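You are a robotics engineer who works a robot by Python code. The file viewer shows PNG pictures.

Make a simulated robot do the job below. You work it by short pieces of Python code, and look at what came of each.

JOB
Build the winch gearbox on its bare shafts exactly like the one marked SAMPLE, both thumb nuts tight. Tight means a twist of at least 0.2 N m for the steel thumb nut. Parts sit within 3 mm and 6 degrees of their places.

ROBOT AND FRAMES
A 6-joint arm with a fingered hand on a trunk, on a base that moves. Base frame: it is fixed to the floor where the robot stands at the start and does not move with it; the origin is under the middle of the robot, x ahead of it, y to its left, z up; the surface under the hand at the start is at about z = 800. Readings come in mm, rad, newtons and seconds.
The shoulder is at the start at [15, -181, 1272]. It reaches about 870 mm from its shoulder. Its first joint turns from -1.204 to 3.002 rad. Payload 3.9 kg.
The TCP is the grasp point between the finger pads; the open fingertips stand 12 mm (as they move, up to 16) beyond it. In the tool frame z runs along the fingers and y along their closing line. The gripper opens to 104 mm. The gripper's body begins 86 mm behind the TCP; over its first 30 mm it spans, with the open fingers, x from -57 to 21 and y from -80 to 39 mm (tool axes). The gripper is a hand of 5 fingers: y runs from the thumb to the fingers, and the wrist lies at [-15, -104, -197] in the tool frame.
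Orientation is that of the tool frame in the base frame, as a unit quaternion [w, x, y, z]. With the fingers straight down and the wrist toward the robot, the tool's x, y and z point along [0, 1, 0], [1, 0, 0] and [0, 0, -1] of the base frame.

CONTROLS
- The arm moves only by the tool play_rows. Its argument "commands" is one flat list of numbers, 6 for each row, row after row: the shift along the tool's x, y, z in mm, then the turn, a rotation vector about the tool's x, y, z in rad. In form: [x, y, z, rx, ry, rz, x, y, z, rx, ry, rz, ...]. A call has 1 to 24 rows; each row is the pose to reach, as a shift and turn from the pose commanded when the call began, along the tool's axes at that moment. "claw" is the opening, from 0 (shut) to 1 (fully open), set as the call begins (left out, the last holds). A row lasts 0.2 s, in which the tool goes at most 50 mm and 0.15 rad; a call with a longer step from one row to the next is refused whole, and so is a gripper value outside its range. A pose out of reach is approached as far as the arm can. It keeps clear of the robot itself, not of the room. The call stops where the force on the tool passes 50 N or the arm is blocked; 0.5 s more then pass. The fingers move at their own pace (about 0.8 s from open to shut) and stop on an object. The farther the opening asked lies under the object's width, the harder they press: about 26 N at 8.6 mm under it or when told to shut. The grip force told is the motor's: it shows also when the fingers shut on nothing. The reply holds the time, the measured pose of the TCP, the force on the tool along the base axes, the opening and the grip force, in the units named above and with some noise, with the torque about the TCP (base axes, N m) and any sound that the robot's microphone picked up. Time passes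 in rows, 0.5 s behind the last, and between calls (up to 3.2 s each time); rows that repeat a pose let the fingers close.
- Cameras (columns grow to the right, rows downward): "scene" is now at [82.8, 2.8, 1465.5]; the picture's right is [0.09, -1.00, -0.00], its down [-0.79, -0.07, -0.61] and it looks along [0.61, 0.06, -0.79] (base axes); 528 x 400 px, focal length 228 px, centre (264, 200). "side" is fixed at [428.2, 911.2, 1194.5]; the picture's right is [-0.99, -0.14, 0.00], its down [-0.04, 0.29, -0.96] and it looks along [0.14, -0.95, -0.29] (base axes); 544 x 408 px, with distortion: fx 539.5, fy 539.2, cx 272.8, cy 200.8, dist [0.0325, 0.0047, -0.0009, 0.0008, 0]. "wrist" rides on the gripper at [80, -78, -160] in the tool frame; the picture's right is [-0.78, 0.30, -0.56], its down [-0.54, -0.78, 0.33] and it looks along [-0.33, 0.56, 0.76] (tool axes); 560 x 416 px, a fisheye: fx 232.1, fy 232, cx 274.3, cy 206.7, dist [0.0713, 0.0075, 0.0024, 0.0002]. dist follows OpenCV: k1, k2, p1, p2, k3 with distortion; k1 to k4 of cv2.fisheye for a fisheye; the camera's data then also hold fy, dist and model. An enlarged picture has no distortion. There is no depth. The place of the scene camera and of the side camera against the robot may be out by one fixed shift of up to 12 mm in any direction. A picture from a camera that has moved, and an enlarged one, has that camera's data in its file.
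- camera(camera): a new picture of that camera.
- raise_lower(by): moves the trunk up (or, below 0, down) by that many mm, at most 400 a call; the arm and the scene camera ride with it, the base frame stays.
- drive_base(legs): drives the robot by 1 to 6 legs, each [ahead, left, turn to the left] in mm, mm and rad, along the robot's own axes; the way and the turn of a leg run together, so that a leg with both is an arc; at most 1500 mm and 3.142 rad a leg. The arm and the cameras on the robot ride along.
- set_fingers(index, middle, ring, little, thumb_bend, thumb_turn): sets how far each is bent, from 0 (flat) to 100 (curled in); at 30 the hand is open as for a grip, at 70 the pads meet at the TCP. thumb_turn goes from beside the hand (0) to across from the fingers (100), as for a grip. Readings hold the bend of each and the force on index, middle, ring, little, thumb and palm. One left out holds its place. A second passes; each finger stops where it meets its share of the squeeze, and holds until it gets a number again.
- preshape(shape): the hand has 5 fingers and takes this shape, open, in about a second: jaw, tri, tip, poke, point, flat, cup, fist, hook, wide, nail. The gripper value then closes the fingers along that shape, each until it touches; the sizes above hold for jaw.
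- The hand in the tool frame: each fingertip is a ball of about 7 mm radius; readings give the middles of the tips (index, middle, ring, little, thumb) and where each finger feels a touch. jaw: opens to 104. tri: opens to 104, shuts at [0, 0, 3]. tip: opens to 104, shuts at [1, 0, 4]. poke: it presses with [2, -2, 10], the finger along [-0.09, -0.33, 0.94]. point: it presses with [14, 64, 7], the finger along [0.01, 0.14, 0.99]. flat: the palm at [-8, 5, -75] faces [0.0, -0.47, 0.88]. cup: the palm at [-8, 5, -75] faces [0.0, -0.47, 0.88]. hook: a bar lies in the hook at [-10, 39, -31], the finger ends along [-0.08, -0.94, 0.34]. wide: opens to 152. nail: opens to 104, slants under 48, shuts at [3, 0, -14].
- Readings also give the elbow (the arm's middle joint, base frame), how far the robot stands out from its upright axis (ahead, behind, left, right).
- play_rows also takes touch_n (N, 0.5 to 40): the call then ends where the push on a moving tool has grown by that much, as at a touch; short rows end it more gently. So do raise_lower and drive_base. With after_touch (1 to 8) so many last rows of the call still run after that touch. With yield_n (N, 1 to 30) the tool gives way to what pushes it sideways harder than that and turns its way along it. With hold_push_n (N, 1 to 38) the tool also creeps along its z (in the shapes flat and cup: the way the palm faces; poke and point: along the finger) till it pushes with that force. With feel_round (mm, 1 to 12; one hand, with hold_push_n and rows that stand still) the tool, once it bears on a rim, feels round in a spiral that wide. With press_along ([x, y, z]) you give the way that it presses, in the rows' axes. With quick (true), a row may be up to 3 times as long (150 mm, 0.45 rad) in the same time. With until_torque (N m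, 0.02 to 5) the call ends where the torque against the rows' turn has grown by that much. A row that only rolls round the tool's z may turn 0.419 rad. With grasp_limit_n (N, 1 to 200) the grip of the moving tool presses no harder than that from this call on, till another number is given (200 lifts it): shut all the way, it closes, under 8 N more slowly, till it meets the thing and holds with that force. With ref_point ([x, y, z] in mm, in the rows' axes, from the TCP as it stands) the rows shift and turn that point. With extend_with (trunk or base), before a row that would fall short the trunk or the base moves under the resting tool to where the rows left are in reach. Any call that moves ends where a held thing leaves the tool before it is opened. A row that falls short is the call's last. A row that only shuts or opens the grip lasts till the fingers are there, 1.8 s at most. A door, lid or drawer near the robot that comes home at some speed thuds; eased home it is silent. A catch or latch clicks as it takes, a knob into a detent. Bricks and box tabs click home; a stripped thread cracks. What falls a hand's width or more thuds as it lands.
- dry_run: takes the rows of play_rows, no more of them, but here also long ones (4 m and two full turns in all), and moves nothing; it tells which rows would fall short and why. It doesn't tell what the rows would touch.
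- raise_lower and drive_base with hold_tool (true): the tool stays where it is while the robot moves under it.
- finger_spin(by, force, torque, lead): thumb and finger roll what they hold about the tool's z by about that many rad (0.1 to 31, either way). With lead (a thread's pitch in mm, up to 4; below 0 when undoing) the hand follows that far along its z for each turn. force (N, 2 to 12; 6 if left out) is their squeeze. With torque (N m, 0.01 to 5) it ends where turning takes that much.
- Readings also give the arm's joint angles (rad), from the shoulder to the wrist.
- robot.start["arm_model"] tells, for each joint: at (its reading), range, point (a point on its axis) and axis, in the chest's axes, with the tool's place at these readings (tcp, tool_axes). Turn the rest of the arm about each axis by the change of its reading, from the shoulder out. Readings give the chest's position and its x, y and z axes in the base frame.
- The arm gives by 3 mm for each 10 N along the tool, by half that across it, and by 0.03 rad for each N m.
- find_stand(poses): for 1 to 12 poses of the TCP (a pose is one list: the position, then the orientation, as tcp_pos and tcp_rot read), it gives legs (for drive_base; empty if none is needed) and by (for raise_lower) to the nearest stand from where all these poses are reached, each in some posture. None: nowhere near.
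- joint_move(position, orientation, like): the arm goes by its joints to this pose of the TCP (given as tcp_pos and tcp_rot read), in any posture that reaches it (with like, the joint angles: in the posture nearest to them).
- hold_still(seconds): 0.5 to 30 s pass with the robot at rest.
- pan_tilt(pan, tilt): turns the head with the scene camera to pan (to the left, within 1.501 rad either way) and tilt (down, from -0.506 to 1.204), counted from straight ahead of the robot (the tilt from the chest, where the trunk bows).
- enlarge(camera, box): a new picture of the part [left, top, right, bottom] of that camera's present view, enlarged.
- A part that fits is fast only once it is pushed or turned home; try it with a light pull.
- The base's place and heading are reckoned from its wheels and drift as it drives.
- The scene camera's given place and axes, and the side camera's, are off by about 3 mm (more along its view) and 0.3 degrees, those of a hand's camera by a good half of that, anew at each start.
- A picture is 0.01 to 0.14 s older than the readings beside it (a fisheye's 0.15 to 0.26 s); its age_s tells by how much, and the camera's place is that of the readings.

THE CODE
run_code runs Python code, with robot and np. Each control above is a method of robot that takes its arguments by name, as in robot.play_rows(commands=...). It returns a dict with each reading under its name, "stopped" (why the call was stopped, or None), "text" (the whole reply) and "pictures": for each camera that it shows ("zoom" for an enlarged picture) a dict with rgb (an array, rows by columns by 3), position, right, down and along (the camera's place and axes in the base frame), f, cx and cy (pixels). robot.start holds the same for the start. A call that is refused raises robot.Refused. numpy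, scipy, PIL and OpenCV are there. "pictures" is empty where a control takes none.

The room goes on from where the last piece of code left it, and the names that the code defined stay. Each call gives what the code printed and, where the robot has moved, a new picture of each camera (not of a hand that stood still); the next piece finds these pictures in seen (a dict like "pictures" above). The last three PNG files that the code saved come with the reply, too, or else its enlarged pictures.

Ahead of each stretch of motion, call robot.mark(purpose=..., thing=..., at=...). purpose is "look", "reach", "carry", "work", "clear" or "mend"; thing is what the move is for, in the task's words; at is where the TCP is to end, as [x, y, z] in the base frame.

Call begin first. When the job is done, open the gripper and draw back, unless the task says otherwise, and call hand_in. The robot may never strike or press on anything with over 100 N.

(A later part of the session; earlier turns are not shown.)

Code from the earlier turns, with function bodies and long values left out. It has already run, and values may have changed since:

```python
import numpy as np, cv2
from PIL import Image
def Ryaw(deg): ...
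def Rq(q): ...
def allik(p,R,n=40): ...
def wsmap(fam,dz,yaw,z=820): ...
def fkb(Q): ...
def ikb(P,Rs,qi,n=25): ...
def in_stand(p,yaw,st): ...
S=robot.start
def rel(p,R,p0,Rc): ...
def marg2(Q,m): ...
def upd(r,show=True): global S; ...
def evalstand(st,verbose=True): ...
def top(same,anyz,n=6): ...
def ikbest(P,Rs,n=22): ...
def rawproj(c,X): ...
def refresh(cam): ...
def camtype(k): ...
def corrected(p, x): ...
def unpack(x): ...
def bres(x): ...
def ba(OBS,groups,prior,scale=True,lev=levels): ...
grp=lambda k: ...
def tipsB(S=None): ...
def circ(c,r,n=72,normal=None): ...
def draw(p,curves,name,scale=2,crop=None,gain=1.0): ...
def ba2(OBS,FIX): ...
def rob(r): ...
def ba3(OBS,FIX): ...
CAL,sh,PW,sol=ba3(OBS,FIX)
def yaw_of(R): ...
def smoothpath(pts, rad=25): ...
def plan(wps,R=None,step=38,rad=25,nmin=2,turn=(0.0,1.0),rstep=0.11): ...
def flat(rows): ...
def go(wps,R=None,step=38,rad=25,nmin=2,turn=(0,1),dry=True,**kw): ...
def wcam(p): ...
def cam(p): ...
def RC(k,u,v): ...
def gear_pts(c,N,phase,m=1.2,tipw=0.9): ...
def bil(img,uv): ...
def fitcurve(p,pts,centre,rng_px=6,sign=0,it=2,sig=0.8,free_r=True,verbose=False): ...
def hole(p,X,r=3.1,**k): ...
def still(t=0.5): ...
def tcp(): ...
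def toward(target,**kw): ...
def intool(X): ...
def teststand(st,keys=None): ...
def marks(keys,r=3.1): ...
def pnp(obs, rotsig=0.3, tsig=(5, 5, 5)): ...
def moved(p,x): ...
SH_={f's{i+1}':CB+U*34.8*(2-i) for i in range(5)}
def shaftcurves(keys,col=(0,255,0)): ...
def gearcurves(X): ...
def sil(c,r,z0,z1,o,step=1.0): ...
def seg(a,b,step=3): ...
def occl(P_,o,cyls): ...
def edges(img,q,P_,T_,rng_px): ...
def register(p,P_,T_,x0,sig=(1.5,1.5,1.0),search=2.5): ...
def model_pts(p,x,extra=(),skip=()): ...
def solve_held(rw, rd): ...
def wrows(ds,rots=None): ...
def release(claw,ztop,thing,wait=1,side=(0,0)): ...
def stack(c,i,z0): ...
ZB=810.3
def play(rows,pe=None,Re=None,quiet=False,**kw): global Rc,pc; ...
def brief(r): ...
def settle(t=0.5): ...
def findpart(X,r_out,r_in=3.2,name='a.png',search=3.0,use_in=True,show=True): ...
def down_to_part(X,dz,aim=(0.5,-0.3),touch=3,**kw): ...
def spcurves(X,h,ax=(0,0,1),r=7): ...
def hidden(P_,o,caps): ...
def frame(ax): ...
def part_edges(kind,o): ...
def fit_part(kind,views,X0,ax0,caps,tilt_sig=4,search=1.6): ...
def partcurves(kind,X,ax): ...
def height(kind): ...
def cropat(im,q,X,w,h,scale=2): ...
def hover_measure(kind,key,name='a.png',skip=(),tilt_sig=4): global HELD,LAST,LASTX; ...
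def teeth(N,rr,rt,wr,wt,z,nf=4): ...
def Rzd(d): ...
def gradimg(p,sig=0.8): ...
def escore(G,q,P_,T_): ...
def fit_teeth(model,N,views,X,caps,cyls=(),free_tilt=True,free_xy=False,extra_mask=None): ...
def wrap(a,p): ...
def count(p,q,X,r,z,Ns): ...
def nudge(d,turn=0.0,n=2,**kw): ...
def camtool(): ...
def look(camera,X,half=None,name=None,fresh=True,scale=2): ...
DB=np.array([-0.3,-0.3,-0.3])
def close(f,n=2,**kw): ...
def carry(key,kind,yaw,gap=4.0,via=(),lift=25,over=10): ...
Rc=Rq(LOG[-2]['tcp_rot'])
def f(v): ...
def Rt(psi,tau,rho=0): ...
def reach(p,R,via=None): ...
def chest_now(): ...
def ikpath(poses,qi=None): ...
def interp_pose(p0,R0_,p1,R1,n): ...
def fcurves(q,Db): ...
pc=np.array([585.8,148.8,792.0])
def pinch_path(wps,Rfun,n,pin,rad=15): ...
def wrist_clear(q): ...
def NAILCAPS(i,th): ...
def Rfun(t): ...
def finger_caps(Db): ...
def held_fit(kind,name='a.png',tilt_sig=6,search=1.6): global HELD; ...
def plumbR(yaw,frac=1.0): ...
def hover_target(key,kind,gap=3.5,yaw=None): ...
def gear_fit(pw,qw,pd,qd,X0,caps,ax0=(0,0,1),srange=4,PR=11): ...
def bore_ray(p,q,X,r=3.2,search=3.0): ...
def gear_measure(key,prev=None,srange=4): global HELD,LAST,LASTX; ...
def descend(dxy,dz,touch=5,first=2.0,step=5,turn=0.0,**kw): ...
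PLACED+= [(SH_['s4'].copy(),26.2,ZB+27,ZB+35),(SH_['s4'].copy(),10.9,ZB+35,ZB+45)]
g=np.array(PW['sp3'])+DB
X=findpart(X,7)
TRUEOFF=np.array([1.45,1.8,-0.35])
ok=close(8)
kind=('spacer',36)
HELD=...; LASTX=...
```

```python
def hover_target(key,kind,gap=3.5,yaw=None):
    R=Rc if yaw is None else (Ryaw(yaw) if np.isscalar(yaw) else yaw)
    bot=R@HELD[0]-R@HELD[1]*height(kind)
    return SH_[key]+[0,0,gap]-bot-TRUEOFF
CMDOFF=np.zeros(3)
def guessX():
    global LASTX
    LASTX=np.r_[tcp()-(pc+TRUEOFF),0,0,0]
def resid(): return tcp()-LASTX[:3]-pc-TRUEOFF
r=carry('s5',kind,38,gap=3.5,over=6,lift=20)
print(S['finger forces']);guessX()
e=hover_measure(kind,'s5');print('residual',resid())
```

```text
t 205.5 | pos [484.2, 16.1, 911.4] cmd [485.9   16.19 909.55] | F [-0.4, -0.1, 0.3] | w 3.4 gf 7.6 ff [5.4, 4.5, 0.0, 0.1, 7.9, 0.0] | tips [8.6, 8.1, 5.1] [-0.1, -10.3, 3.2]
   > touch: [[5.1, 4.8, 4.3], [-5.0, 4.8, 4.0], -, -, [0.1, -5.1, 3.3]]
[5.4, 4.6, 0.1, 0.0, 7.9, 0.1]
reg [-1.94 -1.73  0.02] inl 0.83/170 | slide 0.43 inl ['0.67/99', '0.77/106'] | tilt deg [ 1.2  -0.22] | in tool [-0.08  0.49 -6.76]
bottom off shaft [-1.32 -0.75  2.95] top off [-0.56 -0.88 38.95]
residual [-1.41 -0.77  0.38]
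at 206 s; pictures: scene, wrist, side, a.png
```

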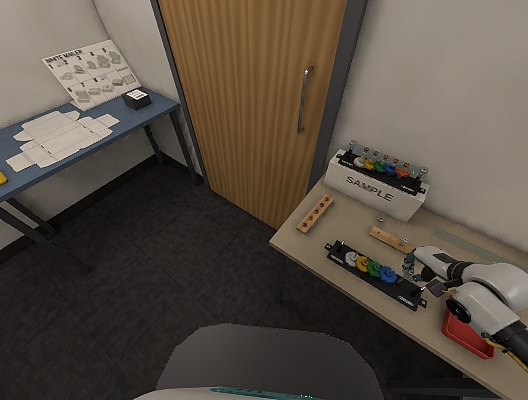

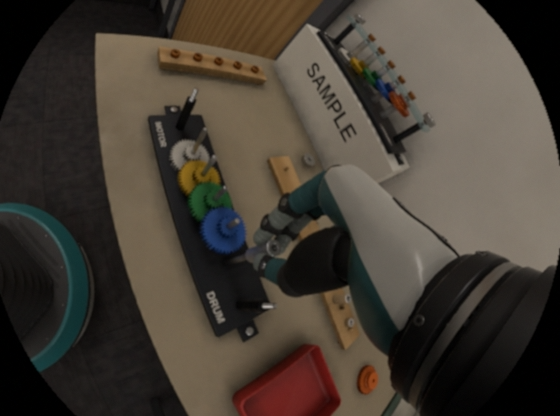

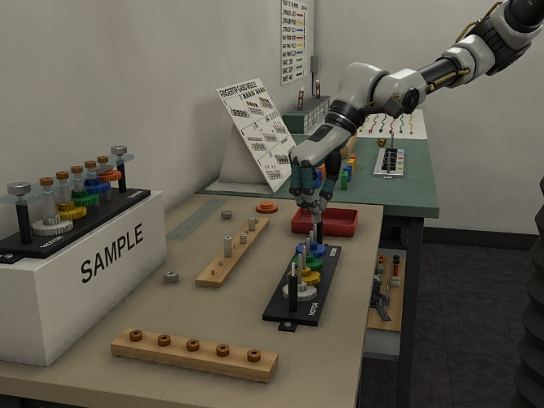

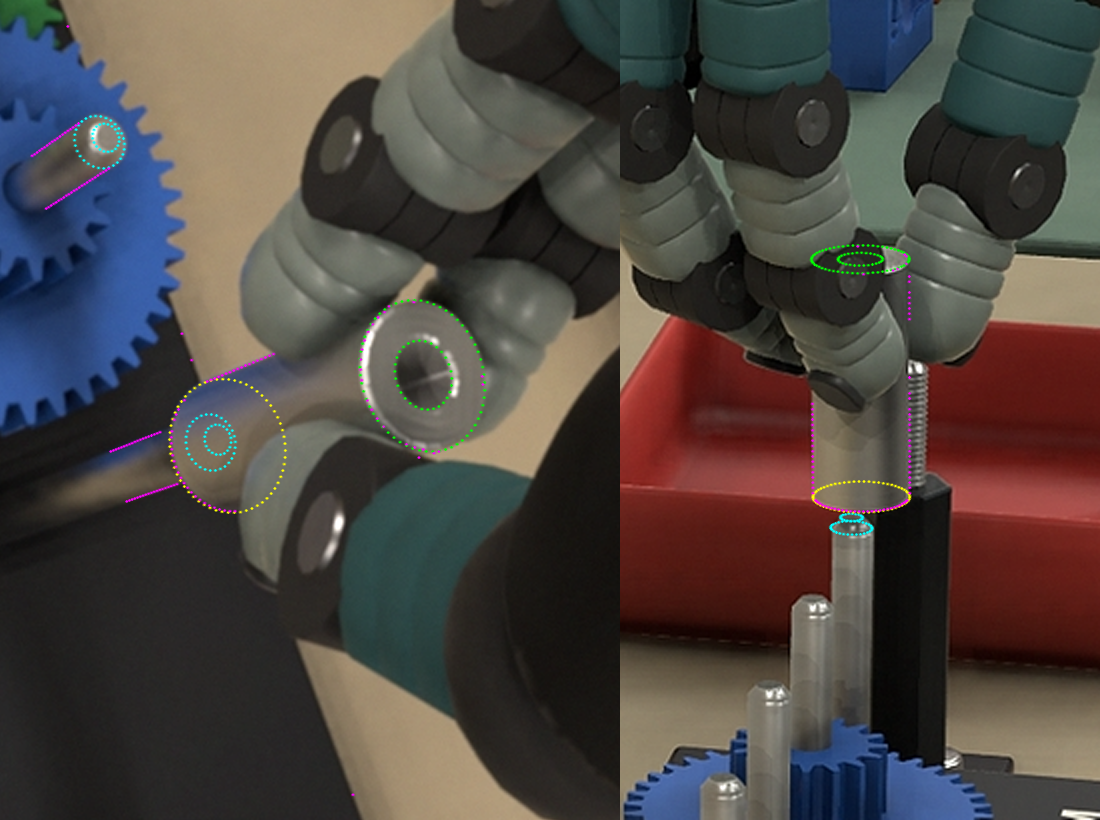

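```python
r=descend([0.75,0.42],pc[2]-868,touch=3.5)
print(S['finger forces'])
look('wrist',tcp(),60,'a.png',scale=1)
look('side',tcp(),45,'b.png',scale=1)
```

```text
t 208.9 | pos [485.9, 17.2, 868.2] cmd [486.65  16.61 868.  ] | F [-1.1, -0.1, 0.1] | w 3.2 gf 8.0 ff [5.3, 4.0, 0.0, 0.0, 8.4, 0.0] | tips [8.6, 8.1, 5.1] [-0.1, -10.8, 2.7]
   > touch: [[5.2, 5.3, 3.7], [-4.9, 4.7, 4.8], -, -, [0.0, -5.8, 3.6]]
[5.3, 4.0, 0.0, 0.0, 8.4, 0.0]
at 209 s; pictures: scene, wrist, side, a.png, b.png
```

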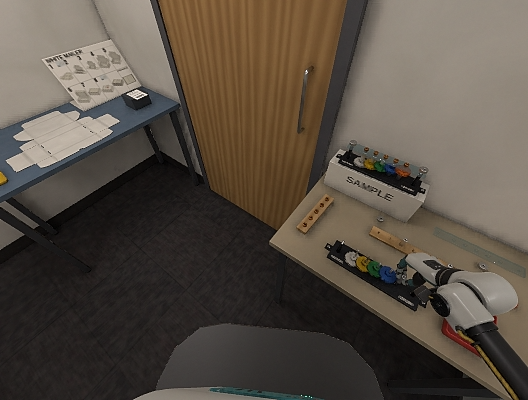

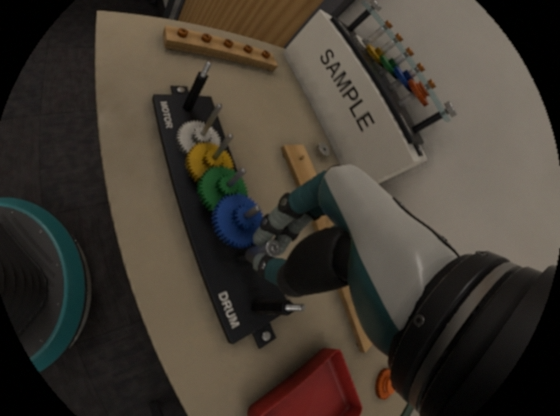

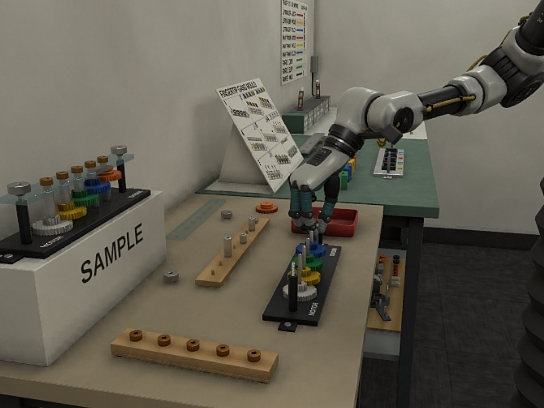

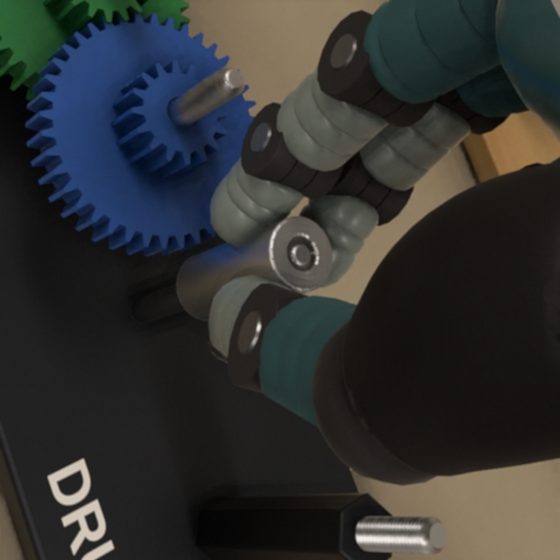

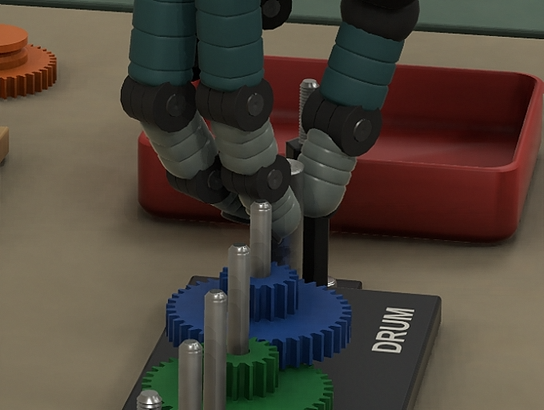

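```python
r=release(0.2,903,'36 mm spacer')
PLACED.append((SH_['s5'].copy(),7,ZB,ZB+36))
g=np.array(PW['orange']);gc=g-TRUEOFF
robot.mark(purpose='reach',thing='orange drum gear',at=[float(g[0]),float(g[1]),float(g[2]+2)])
r=go([[pc[0]+60,pc[1]-35,906],[gc[0]-12,gc[1]+40,880],[gc[0],gc[1],gc[2]+36],[gc[0],gc[1],gc[2]+17]],R=-20,claw=0.42,rad=30,step=38,turn=(0.1,0.9))
settle();guessX()
X=findpart(g+LASTX[:3],None)
look('side',g,20,'b.png')
look('scene',SH_['s5']-[0,0,35],25,'c.png',scale=1)
```

```text
t 211.6 | pos [486.7, 15.1, 902.0] cmd [486.65  16.61 903.  ] | F [0.0, -0.4, -0.6] | w 21.1 gf 0.2 ff [0.0, 0.0, 0.1, 0.0, 0.0, 0.0] | tips [9.2, 17.4, 4.2] [-0.2, -19.3, 3.0]
t 215.3 | pos [617.0, -284.5, 836.9] cmd [ 617.52 -285.26  835.82] | F [-0.1, -0.4, -0.9] | w 42.5 gf 0.1 ff [0.0, 0.0, 0.1, 0.0, 0.1, 0.1] | tips [8.3, 28.5, 3.3] [0.0, -30.2, 2.8]
part [ 618.15 -283.12  820.  ] in tool [ 1.49  0.38 17.  ] score 4.57
at 216 s; pictures: scene, wrist, side, a.png, b.png, c.png
```

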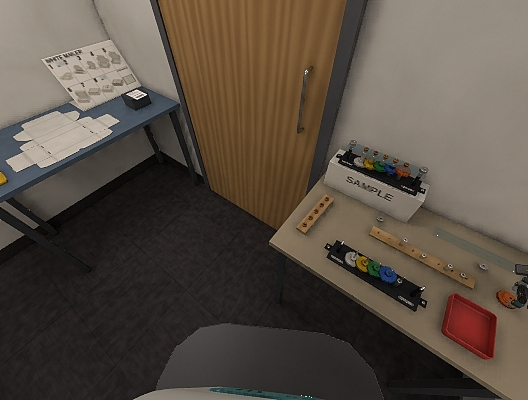

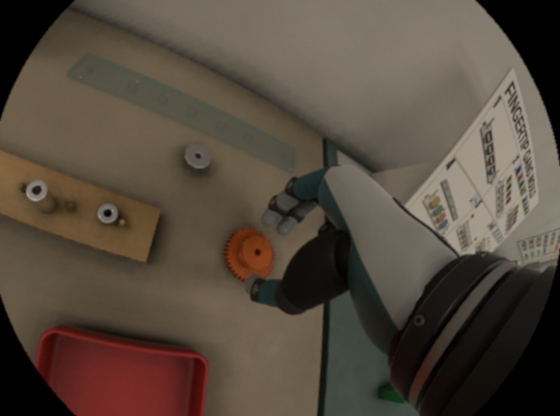

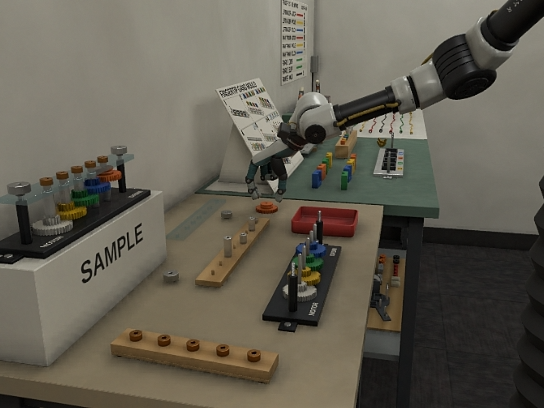

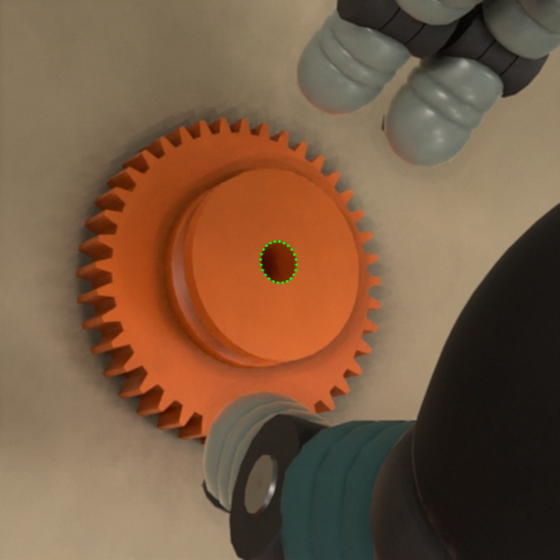

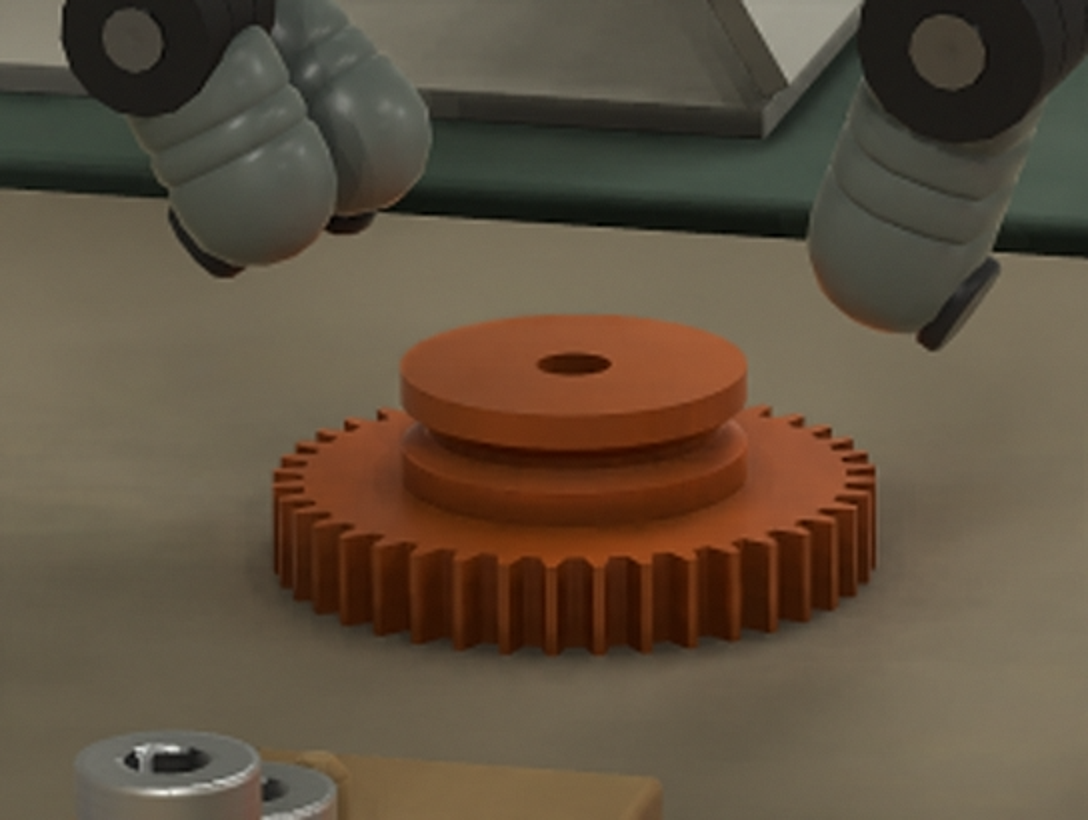

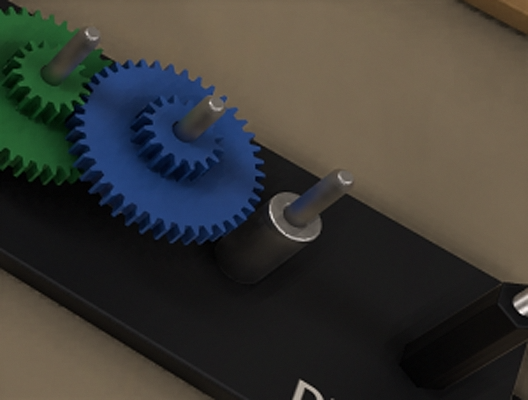

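```python
PLATEPICS=[]
for i,c_ in enumerate(([771,-90,806],[765,-150,806],[759,-215,806],[751,-305,806])):
    p_=look('wrist',np.array(c_,float));p_['x']=LASTX.copy();PLATEPICS.append(p_)
NUTPIC=look('wrist',np.array(PW['nutR']));NUTPIC['x']=LASTX.copy()
Image.fromarray(np.vstack([np.hstack([p_['rgb'] for p_ in PLATEPICS[:2]]),np.hstack([p_['rgb'] for p_ in PLATEPICS[2:]])])).save('c.png')
def down_world(Xw,aim,ztool,touch=2.5,w=0.7,Xseen=None,**kw):
    """slow descent: the part's top (world) ends at aim and ztool in the tool"""
    t=np.array(Xw,float)-Rc@np.array([aim[0],aim[1],ztool])-TRUEOFF
    if Xseen is not None:
        t2=pc+Rc@(intool(Xseen)-np.array([aim[0],aim[1],ztool]));print('by map',t,'by sight',t2);t[:2]=w*t[:2]+(1-w)*t2[:2]
    d=t-pc;dz=-d[2]
    zs=[1.5,4]+list(np.linspace(4,dz,max(2,int(np.ceil((dz-4)/3.5))+1))[1:])
    return play(wrows([[d[0]*(0.7 if i==0 else 1),d[1]*(0.7 if i==0 else 1),-z] for i,z in enumerate(zs)]),touch_n=touch,**kw)
robot.mark(purpose='reach',thing='orange drum gear',at=[float(g[0]),float(g[1]),float(g[2]+2)])
r=down_world(g,(0.2,-0.5),2.7,Xseen=X,claw=0.38)
settle();guessX()
X=findpart(g+LASTX[:3],None);print(S['fingertips'])
look('side',g,20,'b.png')
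```

```text
by map [ 617.93 -285.62  821.52] by sight [ 618.79 -284.34  821.51]
t 217.4 | pos [617.5, -285.9, 821.8] cmd [ 618.19 -285.23  821.52] | F [-0.1, 0.5, 0.2] | w 39.7 gf 0.1 ff [0.0, 0.0, 0.1, 0.1, 0.0, 0.0] | tips [8.6, 27.4, 3.8] [0.6, -28.4, 3.1]
part [ 617.45 -284.11  818.6 ] in tool [ 1.21 -0.72  2.7 ] score 4.07
[[8.6, 27.4, 3.8], [-8.7, 26.6, 4.0], [-25.5, -7.4, -56.1], [-36.2, -8.1, -62.8], [0.6, -28.4, 3.1]]
at 218 s; pictures: scene, wrist, side, c.png, a.png, b.png
```

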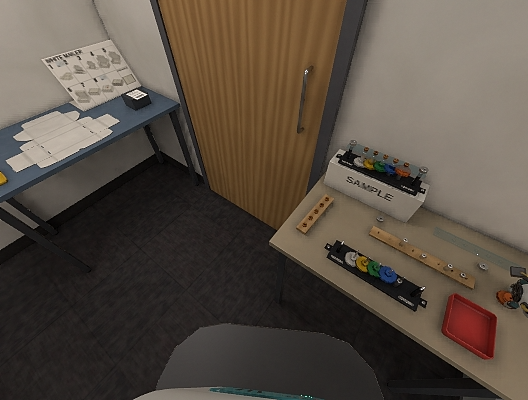

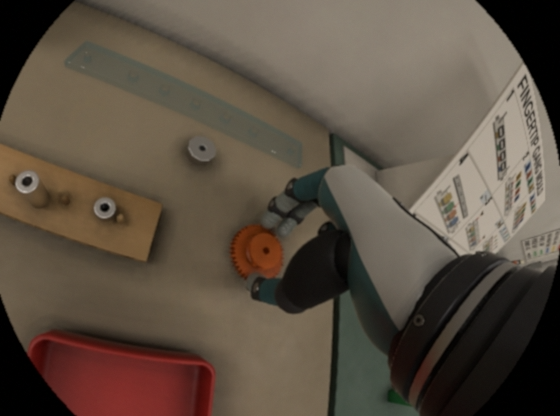

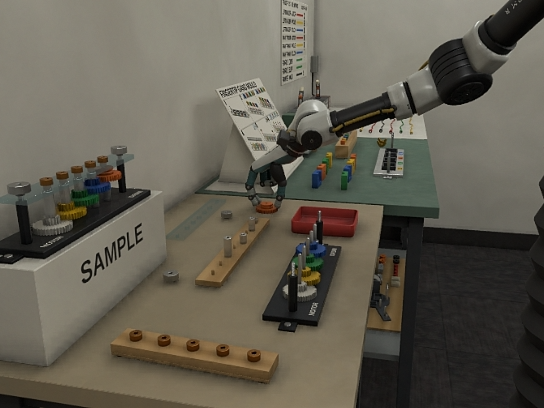

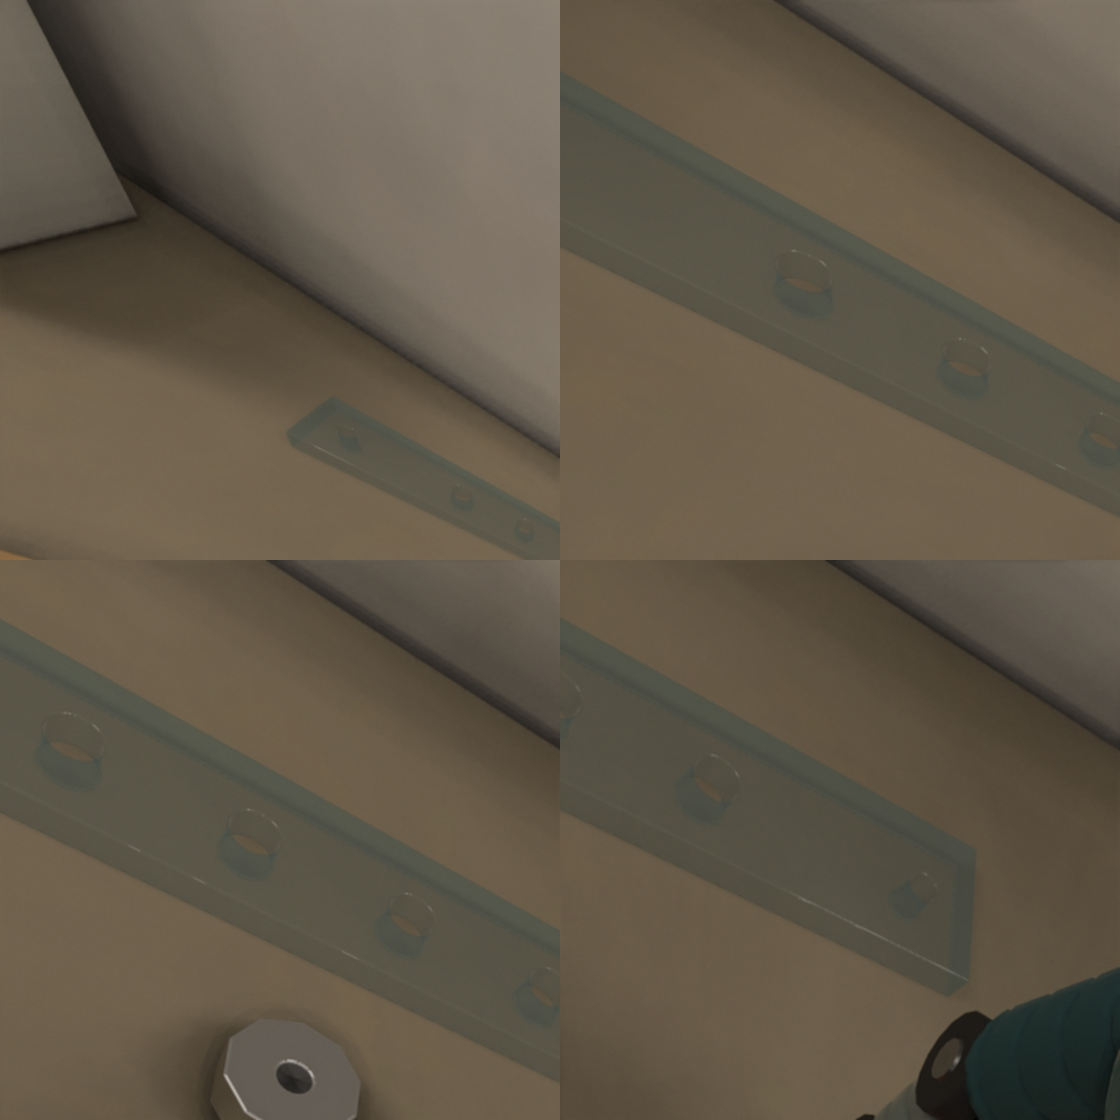

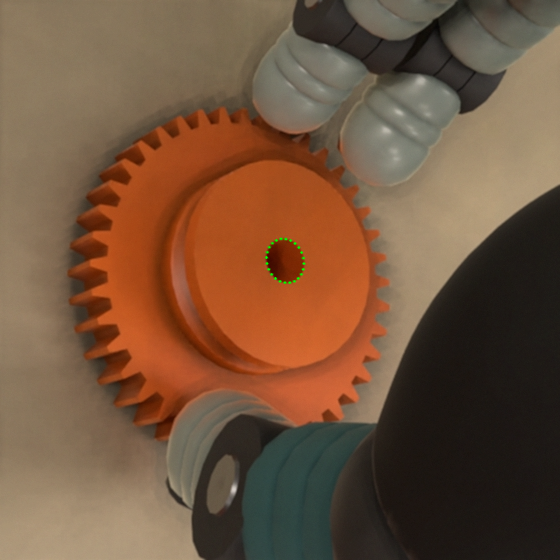

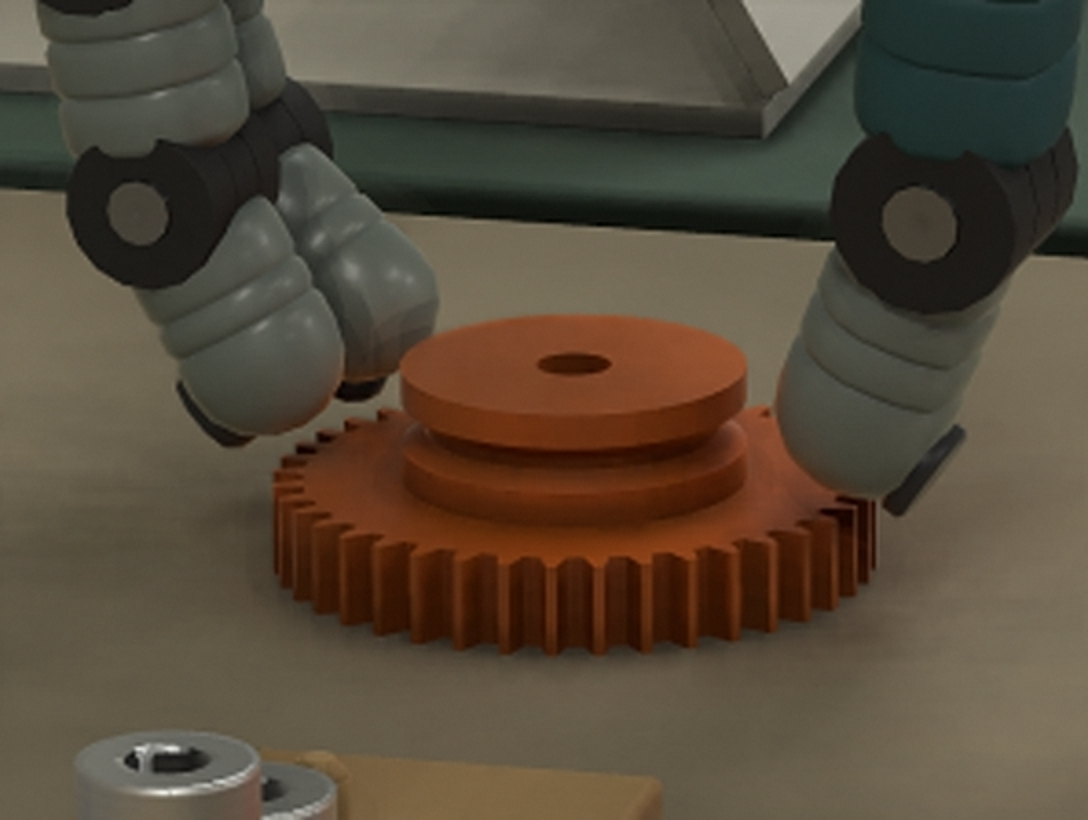

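```python
close(9)
print(S['fingertips'],S['finger forces']);guessX()
X=findpart(g+LASTX[:3],None,search=4)
look('side',g,20,'b.png')
```

```text
t 219.4 | pos [617.6, -285.6, 821.3] cmd [ 618.19 -285.23  821.52] | F [0.0, -1.2, 0.6] | w 22.3 gf 5.9 ff [3.8, 2.2, 0.1, 0.1, 5.7, 0.0] | tips [9.6, 17.9, 3.8] [-0.1, -21.1, 3.0]
   > mean force: [0.15, -0.07, 0.06]
   > touch: [[7.9, 12.5, 3.7], [-6.2, 12.1, 3.9], -, -, [0.9, -15.3, 2.8]]
[[9.6, 17.9, 3.8], [-9.4, 16.9, 3.0], [-24.6, -7.0, -59.8], [-36.4, -7.4, -64.8], [-0.1, -21.1, 3.0]] [3.8, 2.2, 0.1, 0.1, 5.7, 0.0]
part [ 616.82 -283.85  818.6 ] in tool [ 1.37 -1.35  2.7 ] score 3.93
at 219 s; pictures: scene, wrist, side, a.png, b.png
```

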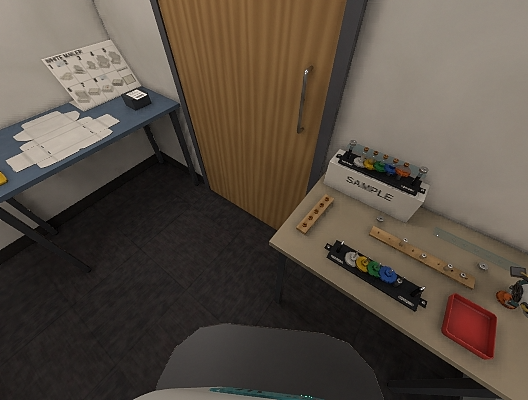

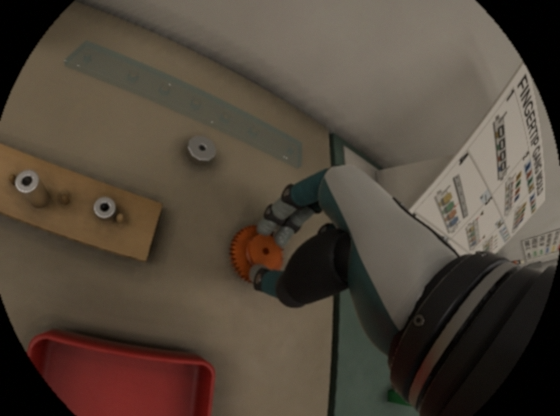

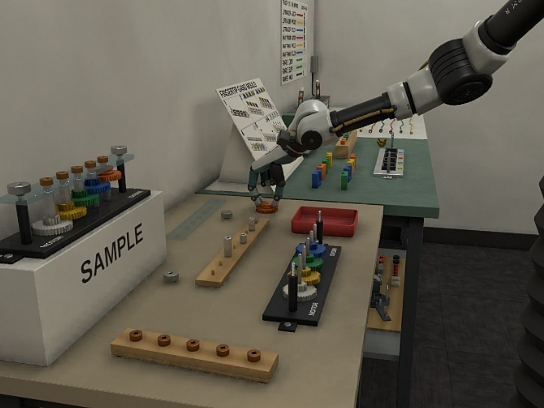

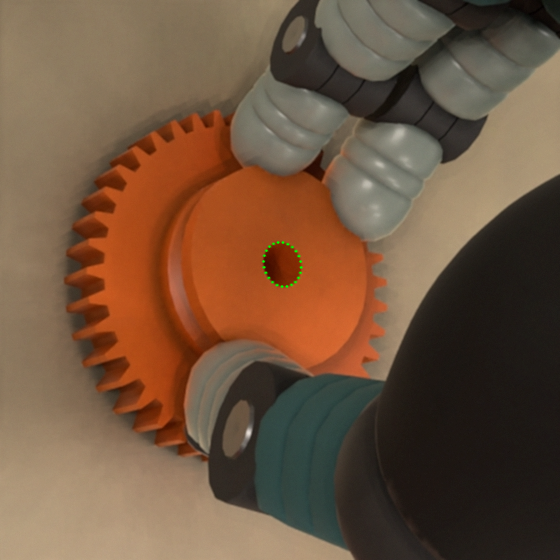

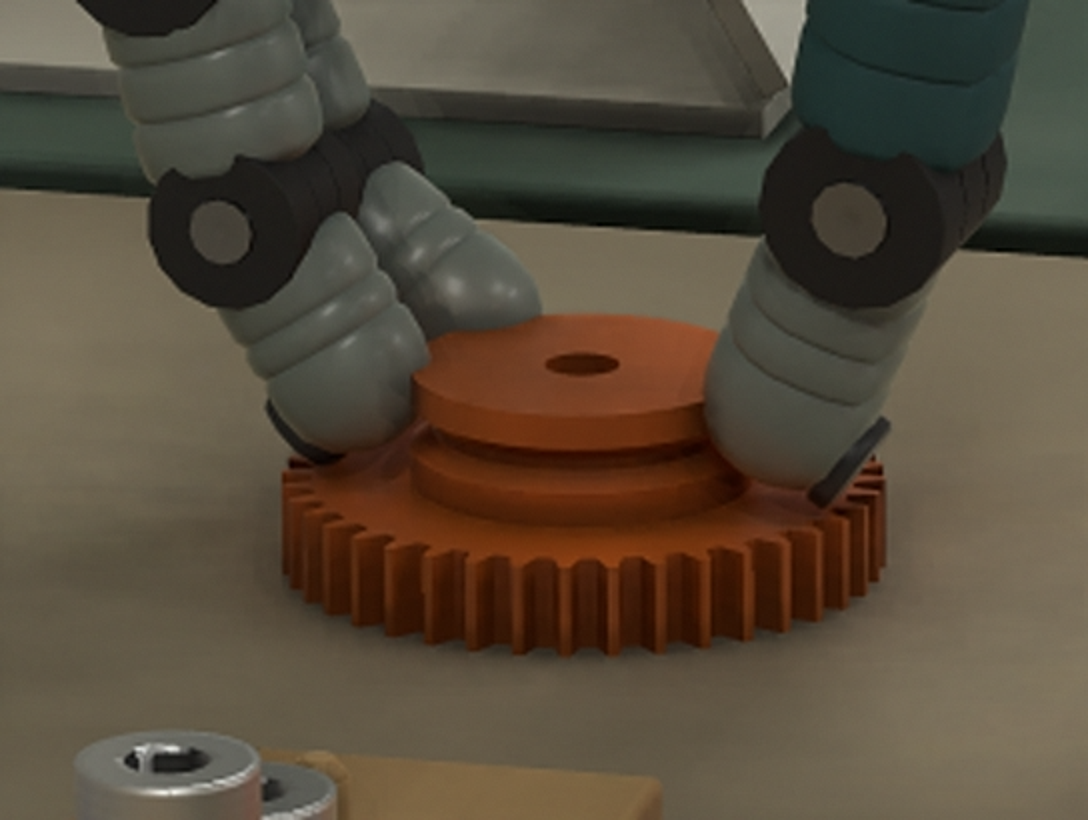

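```python
robot.mark(purpose='carry',thing='orange drum gear',at=[486.6,18.3,867.0])
r=play(wrows([[0,0,2],[0,0,6],[0,0,10]]));settle()
print(S['fingertips'],S['finger forces'],S['touch'])
guessX();Xn=tcp()+Rq(S['tcp_rot'])@np.array([1.37,-1.35,2.7])
X=findpart(Xn,None,search=3)
look('side',g+[0,0,8],20,'b.png')
```

```text
t 220.6 | pos [617.8, -285.9, 830.8] cmd [ 618.19 -285.23  831.52] | F [-1.0, 0.1, -0.4] | w 22.2 gf 5.8 ff [3.6, 2.4, 0.1, 0.1, 5.8, 0.0] | tips [9.6, 17.9, 3.8] [-0.1, -21.1, 3.0]
   > touch: [[8.3, 13.4, 4.6], [-5.8, 12.5, 3.2], -, -, [0.4, -14.9, 3.8]]
[[9.6, 17.9, 3.8], [-8.4, 16.8, 4.2], [-25.3, -4.3, -64.7], [-36.9, -5.7, -70.5], [-0.1, -21.1, 3.0]] [3.5, 2.4, 0.0, 0.0, 5.9, 0.0] [[7.7, 13.3, 3.9], [-5.2, 11.5, 4.2], None, None, [0.9, -14.8, 2.8]]
part [ 616.61 -284.27  828.  ] in tool [ 1.24 -1.64  2.7 ] score 3.9
at 221 s; pictures: scene, wrist, side, a.png, b.png
```

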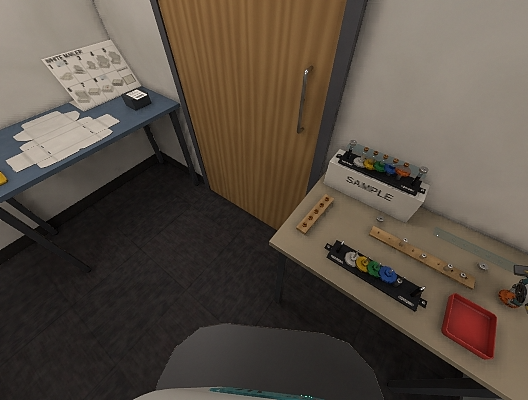

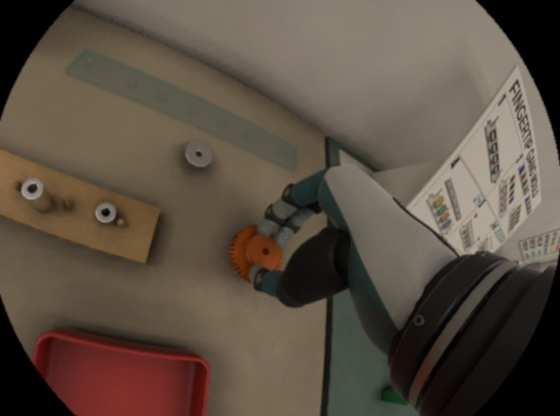

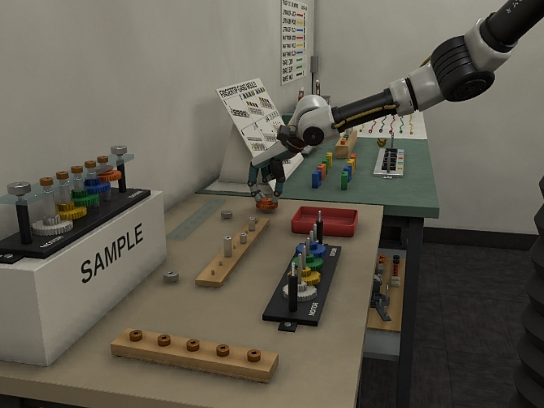

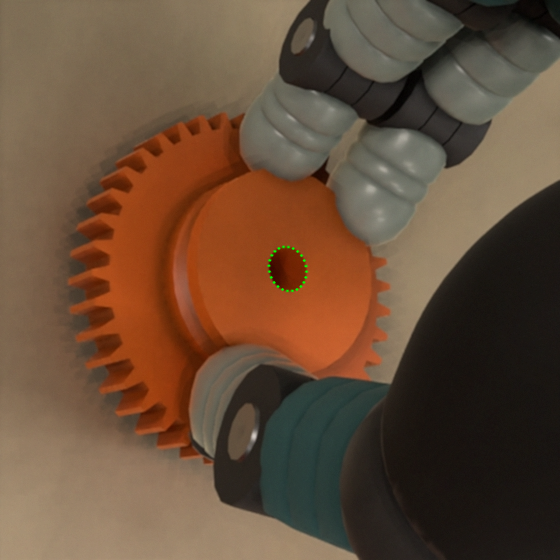

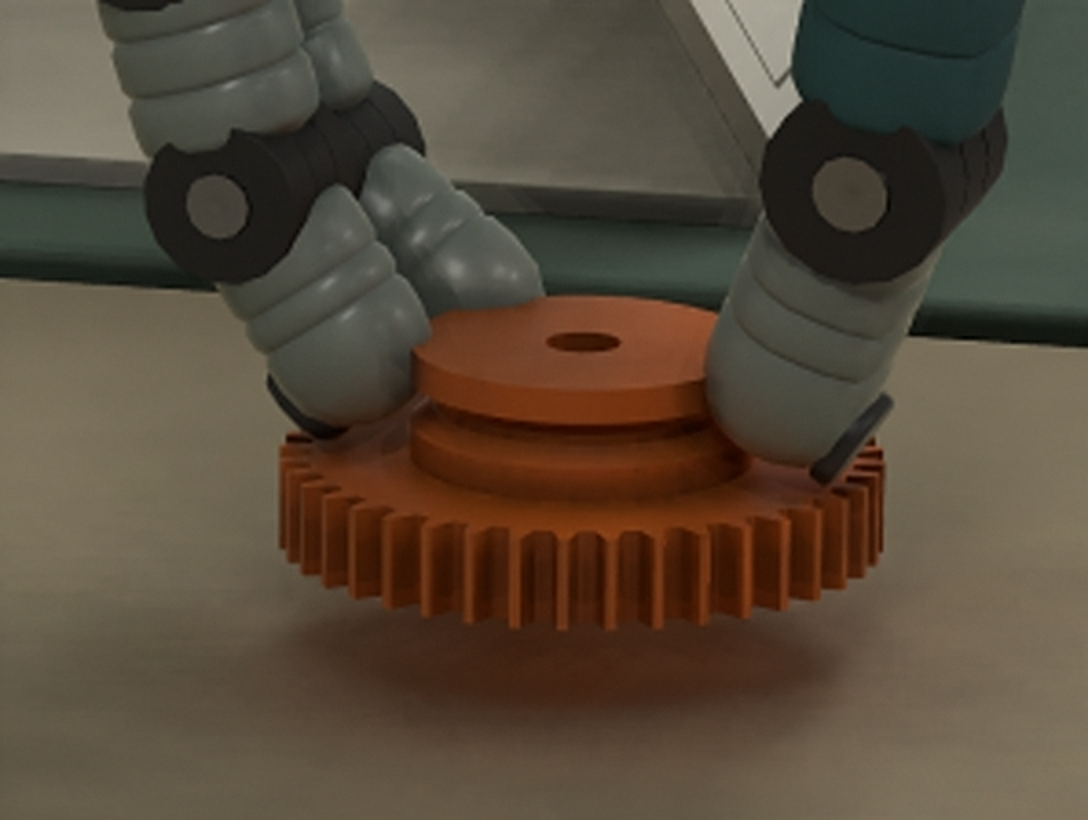

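```python
HELD=(np.array([1.3,-1.6,2.6]),np.array([0,0,-1.0]))
kind=('gear',);PIN_R=15
r=carry('s5',kind,38,gap=3.8,over=7,lift=10,via=[[590,-170,895],[560,-10,908]])
print(S['finger forces'],S['fingertips']);guessX()
e,turn=gear_measure('s5','s4',srange=2.4);print('residual',resid())
```

```text
t 225.0 | pos [485.0, 16.5, 900.4] cmd [487.2   16.51 901.9 ] | F [0.1, 0.1, -0.4] | w 21.1 gf 9.1 ff [4.9, 3.7, 0.0, 0.1, 8.4, 0.1] | tips [9.6, 17.9, 3.8] [-0.5, -19.8, 3.1]
   > touch: [[6.7, 12.8, 3.6], [-5.8, 12.2, 3.9], -, -, [0.9, -15.0, 3.1]]
[5.0, 3.9, 0.0, 0.0, 8.3, 0.0] [[9.6, 17.9, 3.8], [-7.6, 15.5, 4.3], [-24.7, -3.9, -65.9], [-37.0, -4.6, -70.7], [-0.5, -19.8, 3.1]]
gear fit [np.float64(15.67), np.float64(15.67), np.float64(15.67), np.float64(15.67), np.float64(15.66), np.float64(15.66)] [ 0.15  0.39  0.92  0.65 -0.03 -0.1  -3.03]
reg [-1.39 -1.3  -1.54] inl 0.79/113 in tool [ 1.08 -1.24  3.14] side-wrist [-0.61  0.    0.  ]
wheel phase 0.15 tilt [0.39 0.92] | BOTTOM off [-2.07 -0.54  3.46]
pinion phase 1.66 [0.66 0.37 0.  ] score 3.24 | TURN (deg, about up) -3.78
residual [-2.05 -0.31  0.19]
at 226 s; pictures: scene, wrist, side, a.png
```

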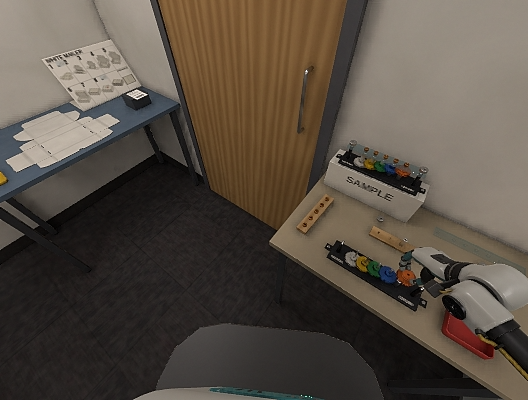

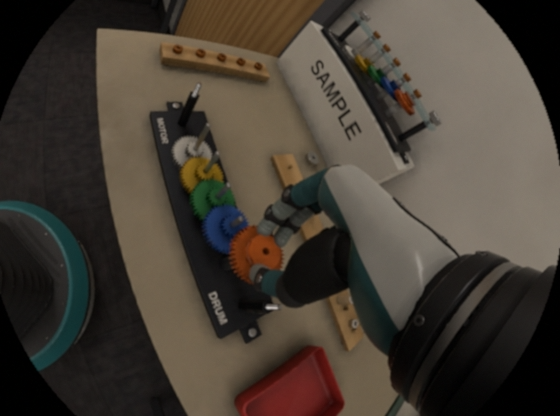

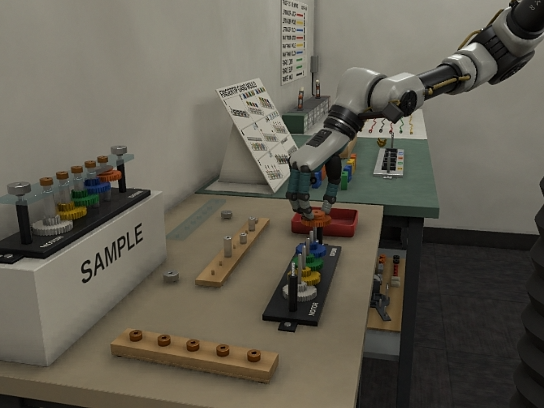

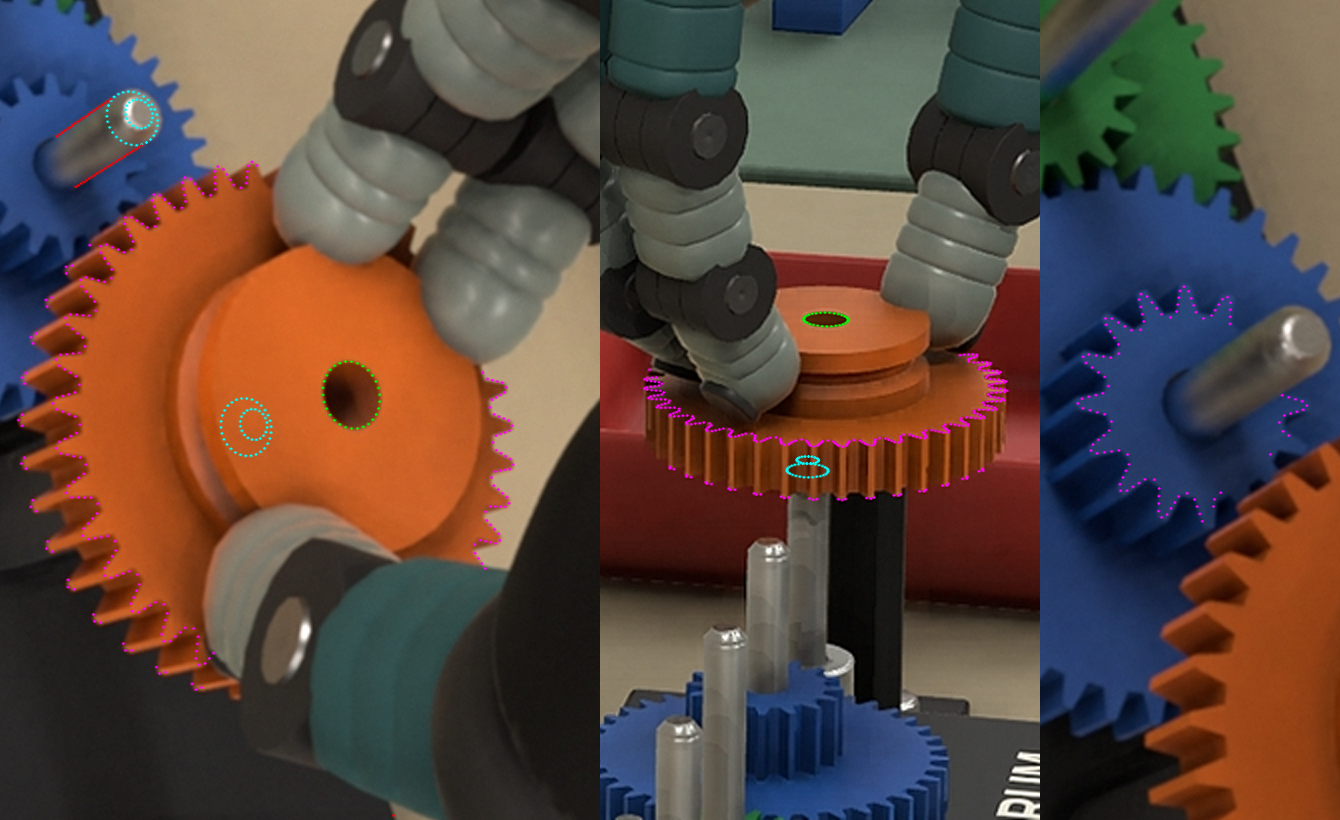

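```python
nudge([1.5,0.6,-1.0],turn);guessX()
e,turn=gear_measure('s5','s4',srange=1.6);print('residual',resid())
```

```text
asked [ 1.5  0.6 -1. ] reading moved [ 2.2  1.7 -1.2] dq [ 29. -65.   0. -78. -57.  51.] ff [5.1, 3.6, 0.0, 0.1, 8.3, 0.0] F [-0.17, -0.2, -0.11]
gear fit [np.float64(15.73), np.float64(15.68), np.float64(15.68), np.float64(15.68), np.float64(15.68), np.float64(15.68)] [ 4.79 -0.11  1.27 -0.2   0.01 -0.17 -1.88]
reg [-2.08 -0.96 -0.64] inl 0.82/112 in tool [ 1.24 -1.36  2.97] side-wrist [-0.38  0.    0.  ]
wheel phase 4.79 tilt [-0.11  1.27] | BOTTOM off [0.92 0.86 1.51]
pinion phase 1.85 [0.39 0.23 0.  ] score 3.30 | TURN (deg, about up) 0.50
residual [-0.67  0.45 -0.91]
at 227 s; pictures: scene, wrist, side, a.png
```

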